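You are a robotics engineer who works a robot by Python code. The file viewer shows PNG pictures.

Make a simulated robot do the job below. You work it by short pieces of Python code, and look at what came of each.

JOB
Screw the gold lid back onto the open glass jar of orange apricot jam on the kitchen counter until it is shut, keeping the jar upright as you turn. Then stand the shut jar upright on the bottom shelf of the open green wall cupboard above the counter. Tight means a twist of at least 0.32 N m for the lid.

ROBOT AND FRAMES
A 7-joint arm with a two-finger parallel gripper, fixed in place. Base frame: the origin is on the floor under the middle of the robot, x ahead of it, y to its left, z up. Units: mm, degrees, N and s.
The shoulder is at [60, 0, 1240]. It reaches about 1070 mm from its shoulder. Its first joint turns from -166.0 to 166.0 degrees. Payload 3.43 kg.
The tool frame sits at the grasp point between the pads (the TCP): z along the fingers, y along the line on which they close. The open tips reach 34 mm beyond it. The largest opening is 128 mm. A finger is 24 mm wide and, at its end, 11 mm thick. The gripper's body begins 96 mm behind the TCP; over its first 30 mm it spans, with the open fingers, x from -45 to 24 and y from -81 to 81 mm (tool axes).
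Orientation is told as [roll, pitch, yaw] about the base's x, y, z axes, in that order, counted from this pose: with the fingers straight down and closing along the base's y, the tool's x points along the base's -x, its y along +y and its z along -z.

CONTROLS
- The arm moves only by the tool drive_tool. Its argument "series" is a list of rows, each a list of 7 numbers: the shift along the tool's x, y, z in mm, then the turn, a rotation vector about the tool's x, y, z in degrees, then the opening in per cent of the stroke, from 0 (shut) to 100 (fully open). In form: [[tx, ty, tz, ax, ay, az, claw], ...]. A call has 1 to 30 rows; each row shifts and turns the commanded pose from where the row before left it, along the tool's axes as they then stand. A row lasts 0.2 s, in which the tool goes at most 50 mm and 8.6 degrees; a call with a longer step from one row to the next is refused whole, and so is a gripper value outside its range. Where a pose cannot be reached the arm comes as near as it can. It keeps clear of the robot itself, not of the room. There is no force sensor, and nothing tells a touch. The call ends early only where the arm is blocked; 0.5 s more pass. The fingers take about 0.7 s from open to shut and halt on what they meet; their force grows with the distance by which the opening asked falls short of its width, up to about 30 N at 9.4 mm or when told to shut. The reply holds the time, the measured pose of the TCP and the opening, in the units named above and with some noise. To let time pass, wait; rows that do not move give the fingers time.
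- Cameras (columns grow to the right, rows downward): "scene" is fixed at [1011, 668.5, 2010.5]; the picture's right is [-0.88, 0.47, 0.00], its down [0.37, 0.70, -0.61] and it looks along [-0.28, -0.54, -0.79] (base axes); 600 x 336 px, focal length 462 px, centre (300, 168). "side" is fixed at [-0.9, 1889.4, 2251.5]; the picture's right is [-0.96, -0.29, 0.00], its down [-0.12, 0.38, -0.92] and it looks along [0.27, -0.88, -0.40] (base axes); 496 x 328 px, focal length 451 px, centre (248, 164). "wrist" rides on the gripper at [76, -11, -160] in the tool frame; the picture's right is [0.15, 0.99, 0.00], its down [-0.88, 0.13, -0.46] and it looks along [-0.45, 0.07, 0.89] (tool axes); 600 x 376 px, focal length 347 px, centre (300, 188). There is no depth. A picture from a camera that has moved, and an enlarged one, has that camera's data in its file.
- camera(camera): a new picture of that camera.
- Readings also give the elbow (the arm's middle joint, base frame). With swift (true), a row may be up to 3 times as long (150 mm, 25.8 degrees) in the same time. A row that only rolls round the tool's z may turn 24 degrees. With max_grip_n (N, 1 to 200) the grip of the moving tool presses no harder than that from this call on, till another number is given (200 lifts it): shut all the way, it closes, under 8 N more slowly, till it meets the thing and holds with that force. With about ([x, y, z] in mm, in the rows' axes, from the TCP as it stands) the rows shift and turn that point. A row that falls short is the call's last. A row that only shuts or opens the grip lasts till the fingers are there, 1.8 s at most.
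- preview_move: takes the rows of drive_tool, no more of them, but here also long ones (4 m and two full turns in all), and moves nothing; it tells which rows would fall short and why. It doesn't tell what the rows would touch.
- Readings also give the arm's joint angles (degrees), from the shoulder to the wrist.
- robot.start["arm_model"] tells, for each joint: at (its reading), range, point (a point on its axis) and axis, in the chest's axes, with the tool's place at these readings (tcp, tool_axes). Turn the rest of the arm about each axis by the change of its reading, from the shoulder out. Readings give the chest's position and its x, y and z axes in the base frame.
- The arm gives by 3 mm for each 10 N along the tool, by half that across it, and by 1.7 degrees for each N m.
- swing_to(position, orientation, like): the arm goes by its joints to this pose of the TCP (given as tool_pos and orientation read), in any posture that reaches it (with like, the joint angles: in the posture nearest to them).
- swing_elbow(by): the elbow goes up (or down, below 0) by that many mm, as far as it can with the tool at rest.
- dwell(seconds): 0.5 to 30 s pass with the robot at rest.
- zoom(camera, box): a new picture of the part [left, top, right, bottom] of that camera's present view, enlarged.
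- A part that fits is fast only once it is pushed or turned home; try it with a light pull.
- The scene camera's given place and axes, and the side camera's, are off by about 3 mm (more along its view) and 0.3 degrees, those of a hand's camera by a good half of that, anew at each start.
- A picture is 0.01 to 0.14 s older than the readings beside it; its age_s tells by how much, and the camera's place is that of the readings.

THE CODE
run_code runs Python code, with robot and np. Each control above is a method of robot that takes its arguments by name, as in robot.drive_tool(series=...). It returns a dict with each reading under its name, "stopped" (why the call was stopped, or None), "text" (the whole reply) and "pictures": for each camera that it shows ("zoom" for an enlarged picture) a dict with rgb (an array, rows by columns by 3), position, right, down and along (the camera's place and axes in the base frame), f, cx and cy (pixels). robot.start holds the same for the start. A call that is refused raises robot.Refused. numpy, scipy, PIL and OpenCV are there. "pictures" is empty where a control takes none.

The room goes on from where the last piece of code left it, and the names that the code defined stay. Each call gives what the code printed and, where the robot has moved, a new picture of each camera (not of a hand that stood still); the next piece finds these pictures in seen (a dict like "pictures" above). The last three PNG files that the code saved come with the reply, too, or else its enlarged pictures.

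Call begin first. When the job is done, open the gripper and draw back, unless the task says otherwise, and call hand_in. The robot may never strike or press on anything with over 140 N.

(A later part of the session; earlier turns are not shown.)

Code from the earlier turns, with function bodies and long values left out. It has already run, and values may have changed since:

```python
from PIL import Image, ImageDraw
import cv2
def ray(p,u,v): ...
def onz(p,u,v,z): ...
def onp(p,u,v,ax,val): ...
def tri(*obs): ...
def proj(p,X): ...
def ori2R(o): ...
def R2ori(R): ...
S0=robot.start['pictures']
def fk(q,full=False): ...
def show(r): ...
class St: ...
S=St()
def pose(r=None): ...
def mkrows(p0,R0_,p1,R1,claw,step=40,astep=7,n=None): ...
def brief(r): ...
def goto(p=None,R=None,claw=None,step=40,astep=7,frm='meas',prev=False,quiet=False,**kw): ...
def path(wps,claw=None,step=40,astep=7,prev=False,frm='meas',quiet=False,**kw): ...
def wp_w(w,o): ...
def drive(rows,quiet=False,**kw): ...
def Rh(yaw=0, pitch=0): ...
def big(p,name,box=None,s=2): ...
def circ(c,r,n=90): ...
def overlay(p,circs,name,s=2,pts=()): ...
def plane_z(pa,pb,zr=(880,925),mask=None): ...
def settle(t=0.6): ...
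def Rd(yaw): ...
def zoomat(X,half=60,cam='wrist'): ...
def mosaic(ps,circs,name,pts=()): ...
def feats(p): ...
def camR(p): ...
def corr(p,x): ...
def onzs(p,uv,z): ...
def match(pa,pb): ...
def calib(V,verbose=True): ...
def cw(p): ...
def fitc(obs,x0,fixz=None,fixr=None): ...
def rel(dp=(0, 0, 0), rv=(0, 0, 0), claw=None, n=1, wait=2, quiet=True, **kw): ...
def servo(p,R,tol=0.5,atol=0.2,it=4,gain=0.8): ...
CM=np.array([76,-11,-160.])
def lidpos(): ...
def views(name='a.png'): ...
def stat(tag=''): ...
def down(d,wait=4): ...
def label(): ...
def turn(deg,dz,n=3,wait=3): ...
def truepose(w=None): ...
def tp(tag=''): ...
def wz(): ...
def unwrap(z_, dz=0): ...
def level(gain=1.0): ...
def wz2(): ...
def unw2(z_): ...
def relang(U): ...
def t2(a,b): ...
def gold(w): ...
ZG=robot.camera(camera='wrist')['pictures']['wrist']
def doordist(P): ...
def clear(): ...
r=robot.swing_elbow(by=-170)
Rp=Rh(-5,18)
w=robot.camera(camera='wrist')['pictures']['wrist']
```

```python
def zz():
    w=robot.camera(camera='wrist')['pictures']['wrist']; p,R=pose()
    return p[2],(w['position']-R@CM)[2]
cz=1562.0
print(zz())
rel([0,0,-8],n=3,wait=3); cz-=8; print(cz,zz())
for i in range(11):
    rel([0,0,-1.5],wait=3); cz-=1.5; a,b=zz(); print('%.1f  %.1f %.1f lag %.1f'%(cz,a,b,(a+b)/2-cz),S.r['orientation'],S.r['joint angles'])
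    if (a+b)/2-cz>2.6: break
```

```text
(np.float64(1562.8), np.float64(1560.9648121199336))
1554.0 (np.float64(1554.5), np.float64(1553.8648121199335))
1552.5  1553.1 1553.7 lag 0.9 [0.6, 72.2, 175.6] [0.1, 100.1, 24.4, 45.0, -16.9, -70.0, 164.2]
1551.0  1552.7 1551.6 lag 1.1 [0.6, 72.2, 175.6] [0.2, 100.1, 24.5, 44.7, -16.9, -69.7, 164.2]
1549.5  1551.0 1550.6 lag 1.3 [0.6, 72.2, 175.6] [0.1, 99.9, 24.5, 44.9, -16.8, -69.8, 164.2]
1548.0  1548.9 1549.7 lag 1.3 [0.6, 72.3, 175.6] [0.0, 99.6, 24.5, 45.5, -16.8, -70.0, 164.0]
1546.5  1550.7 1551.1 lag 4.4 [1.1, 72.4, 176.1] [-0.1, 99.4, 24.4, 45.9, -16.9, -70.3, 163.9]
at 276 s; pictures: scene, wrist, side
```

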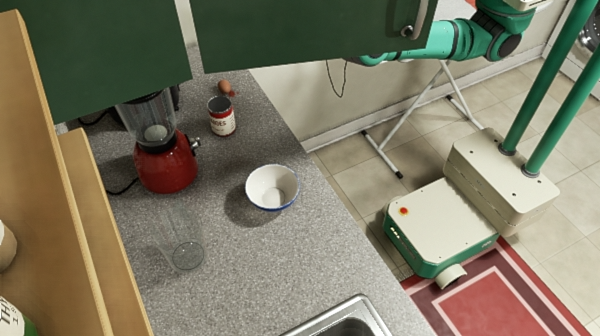

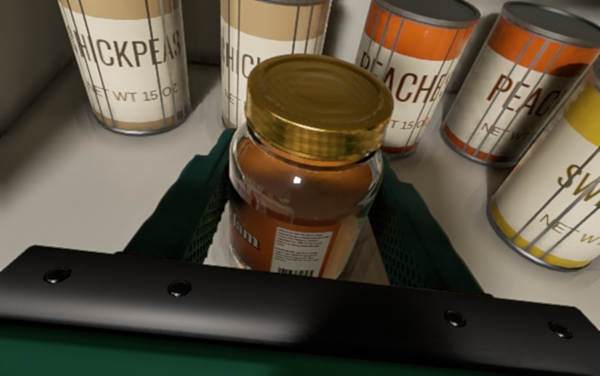

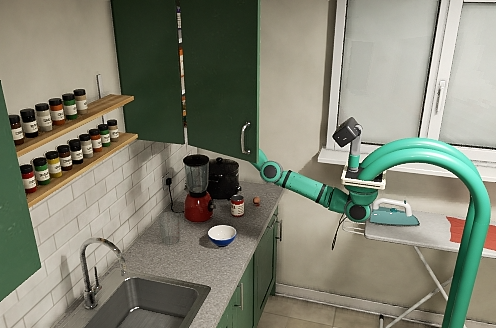

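```python
for q in ([0.1,100.1,24.4,45.0,-16.9,-70.0,164.2],[0.2,100.1,24.5,44.7,-16.9,-69.7,164.2],[0.1,99.9,24.5,44.9,-16.8,-69.8,164.2],[0.0,99.6,24.5,45.5,-16.8,-70.0,164.0],[-0.1,99.4,24.4,45.9,-16.9,-70.3,163.9]): print(fk(np.array(q))[0])
def grab(): return cv2.cvtColor(robot.camera(camera='wrist')['pictures']['wrist']['rgb'],cv2.COLOR_RGB2GRAY)
def flow(a,b,box):
    m=np.zeros_like(a);m[box[1]:box[3],box[0]:box[2]]=255
    p=cv2.goodFeaturesToTrack(a,60,0.02,4,mask=m);q,st,_=cv2.calcOpticalFlowPyrLK(a,b,p,None)
    return np.median((q-p)[st.ravel()>0].reshape(-1,2),0)
a=grab()
for i in range(3):
    rel([0,0,-1.2],wait=3); cz-=1.2; b=grab(); f=flow(a,b,(70,20,190,140)); print('%.1f'%cz,np.round(zz(),1),'fk %.1f'%fk(np.array(S.r['joint angles']))[0][2],'can flow',f,flow(a,b,(450,20,590,150)),'jar flow',flow(a,b,(240,200,345,270)),S.r['orientation']); a=b
```

```text
[ 976.91 -136.25 1546.44]
[ 978.25 -137.32 1545.09]
[ 978.71 -135.96 1543.13]
[ 977.94 -136.38 1542.15]
[ 977.18 -136.05 1540.97]
1545.3 [1550.7 1550.8] fk 1541.2 can flow [0.02 0.17] [-0.02 -0.08] jar flow [ 0.04 -0.03] [1.0, 72.3, 176.0]
1544.1 [1550.7 1550.9] fk 1542.0 can flow [0.01 0.14] [-0.1  -0.05] jar flow [ 0.04 -0.04] [0.9, 72.4, 175.9]
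1542.9 [1550.7 1550.8] fk 1541.2 can flow [0.08 0.13] [-0.16  0.06] jar flow [ 0.08 -0.04] [0.9, 72.4, 175.9]
at 279 s; pictures: scene, wrist, side
```

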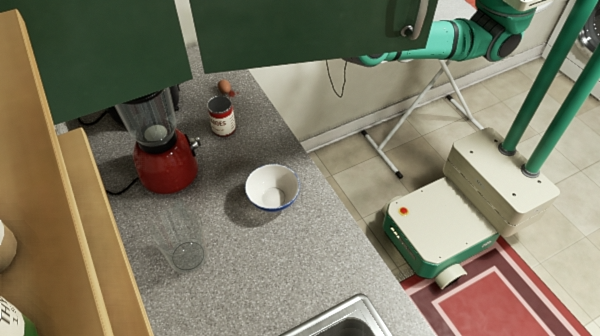

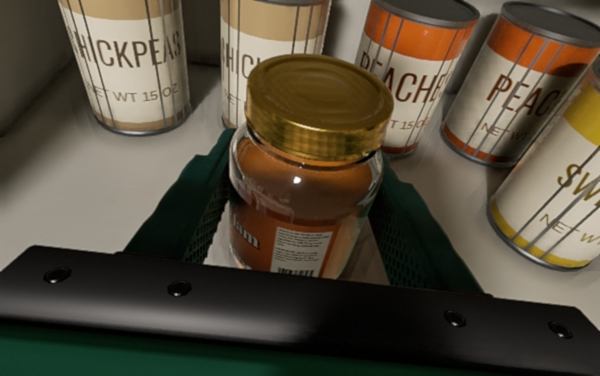

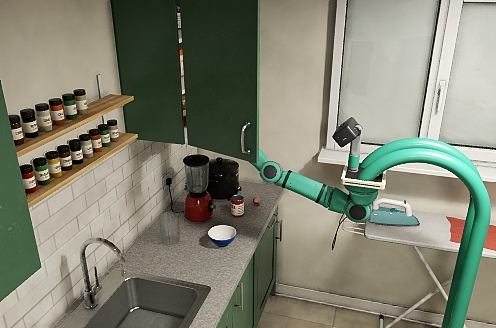

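```python
a=grab(); rel([0,0,3.6],n=2,wait=3); b=grab(); print(flow(a,b,(70,20,190,140)))
drive([[0,0,0,0,0,0,c] for c in (45,50,54,58,62,68,76,85,92,92,92)]); S.claw=92
b2=grab(); print('jar flow',flow(b,b2,(240,200,345,270)),'cans',flow(b,b2,(70,20,190,140)))
WO=robot.camera(camera='wrist')['pictures']['wrist']
p,R=pose(); back=-np.array([R[0,2],R[1,2],0]);back/=np.linalg.norm(back)
rel(back*80+[0,0,8],n=7,wait=3,quiet=False); clear()
WO2=robot.camera(camera='wrist')['pictures']['wrist']
rel(back*70+[0,0,4],n=5,wait=3,quiet=False); clear()
mosaic([WO,WO2],[],'a.png')
```

```text
[-0.12 -0.23]
t 283.0 pos [965.6, -164.6, 1548.2] ori [-0.7, 72.3, 174.3] w 118.0 q [-0.2, 99.2, 24.8, 46.2, -16.7, -70.3, 164.0] elb [483.1, -17.5, 1347.2] 
jar flow [-1.49 -2.01] cans [-1.58 -0.98]
t 285.2 pos [887.1, -155.5, 1552.9] ori [0.6, 72.3, 175.7] w 118.0 q [-4.6, 93.2, 24.4, 68.9, -17.3, -85.1, 159.7] elb [490.2, 17.6, 1301.3] 
   door distance [222. 180. 193.]
t 286.9 pos [818.7, -149.9, 1558.9] ori [0.6, 72.3, 175.7] w 118.0 q [-8.5, 91.5, 26.1, 83.3, -20.5, -95.4, 155.1] elb [490.0, 44.7, 1287.9] 
   door distance [219. 172. 197.]
at 287 s; pictures: scene, wrist, side, t.png, a.png
```

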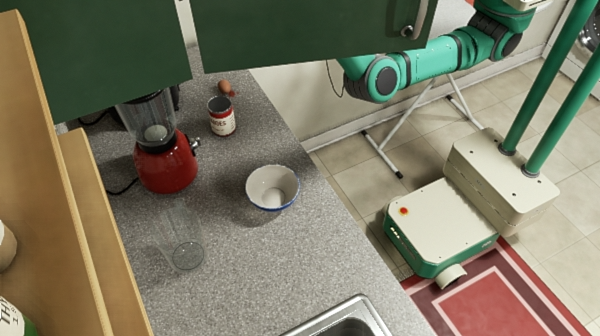

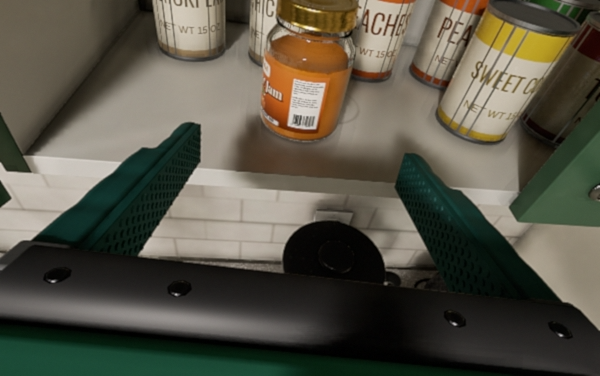

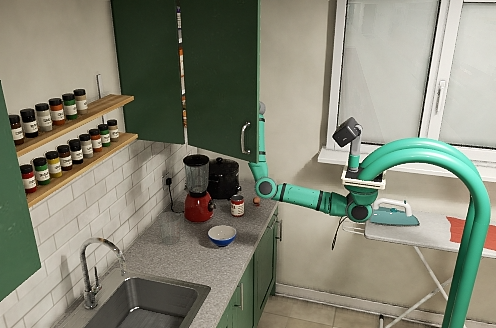

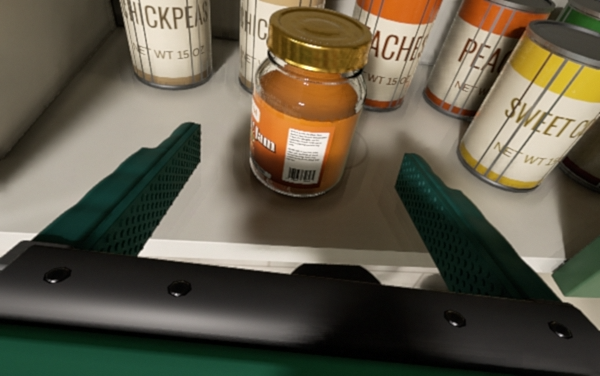

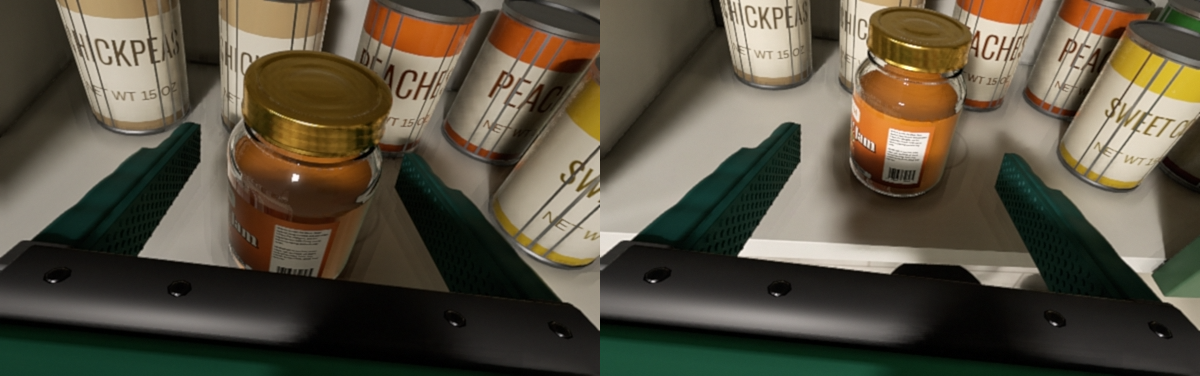

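```python
w=([740,-180,1530],Rh(-3,-5))
t=path([w],prev=True,step=15,astep=4)
if 'every row' in t: path([w],step=15,astep=4,claw=100)
settle(2); clear()
pf,zf=zoomat([965,-165,1550],half=70)
overlay(cw(zf),[([965.5,-164.6,1497],34),([965.5,-164.6,1601],29.5)],'a.png')
sc=robot.camera(camera='scene')['pictures']['scene']; sd=robot.camera(camera='side')['pictures']['side']
top=np.hstack([S0['scene']['rgb'],sc['rgb']]); bot=np.hstack([S0['side']['rgb'],sd['rgb']]); bot=np.pad(bot,((0,0),(0,top.shape[1]-bot.shape[1]),(0,0)))
Image.fromarray(np.vstack([top,bot])).save('b.png')
```

```text
6 rows: every row is in reach
t 288.6 pos [737.4, -180.4, 1529.5] ori [-178.1, 85.3, -1.0] w 128.1 q [-12.6, 78.2, 35.1, 110.9, -3.5, -88.9, 144.6] elb [487.7, 72.0, 1183.6] 
t 290.6 pos [737.8, -180.8, 1530.4] ori [-177.7, 85.1, -0.5] w 128.1 q [-12.6, 78.3, 35.1, 110.9, -3.4, -88.9, 144.6] elb [487.7, 72.0, 1183.6] 
   door distance [306. 238. 250.]
at 291 s; pictures: scene, wrist, side, a.png, b.png
```

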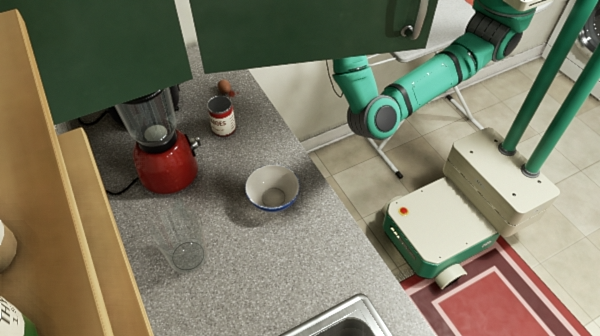

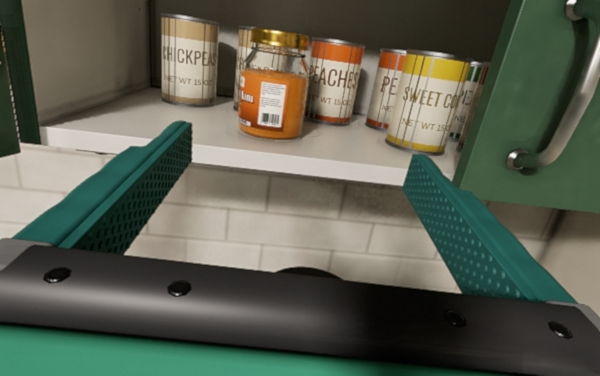

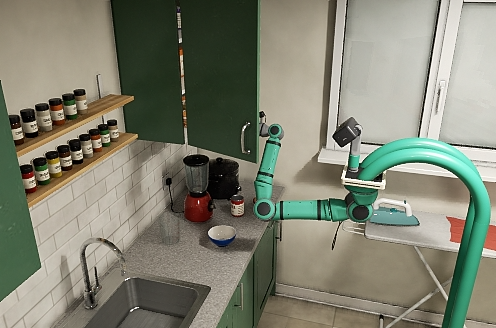

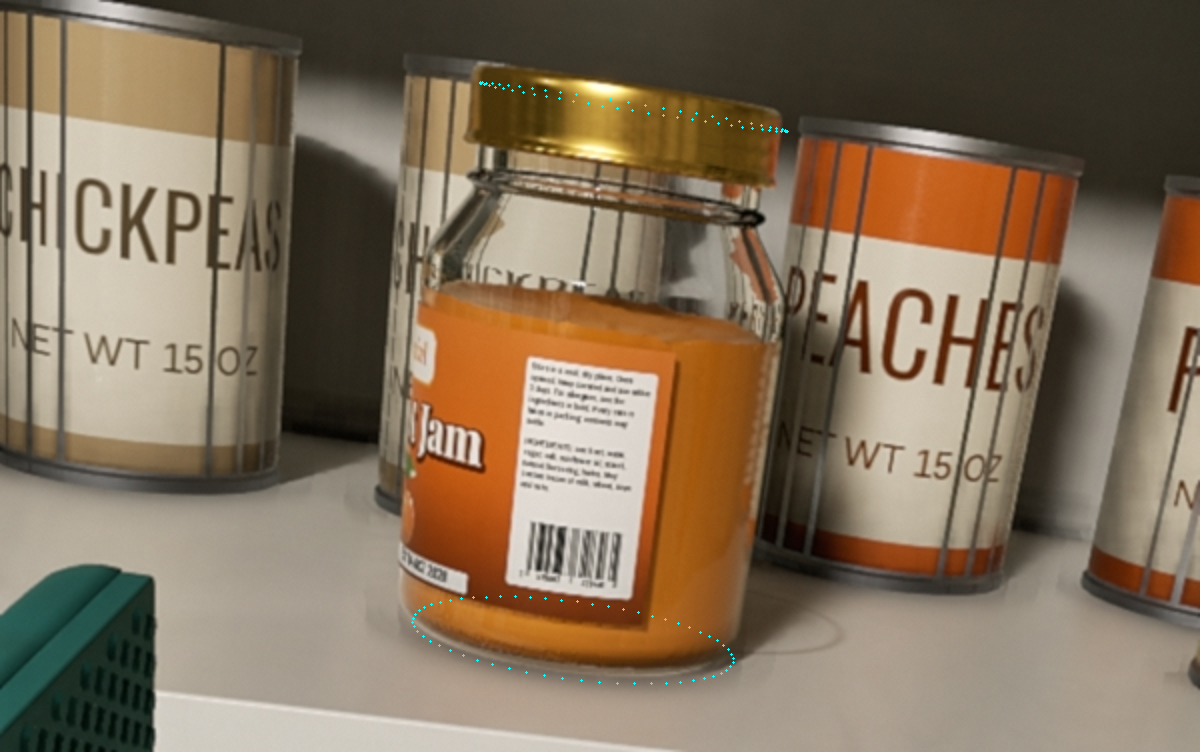

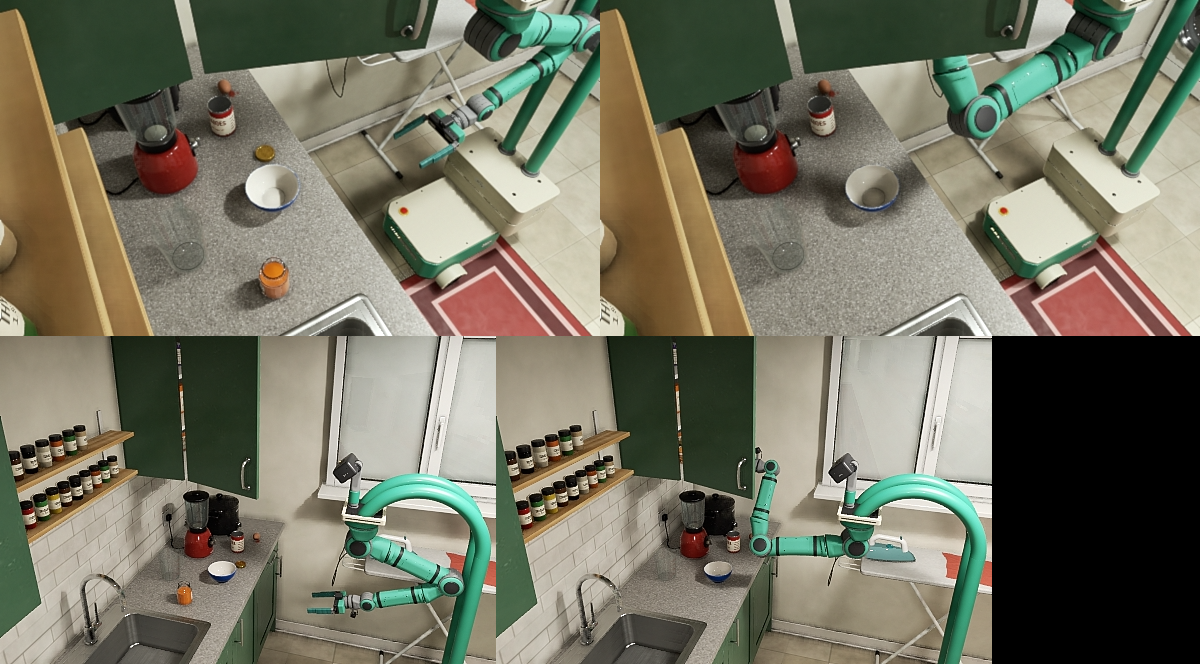

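Request:
hand_in()

```text
Handed in.
```

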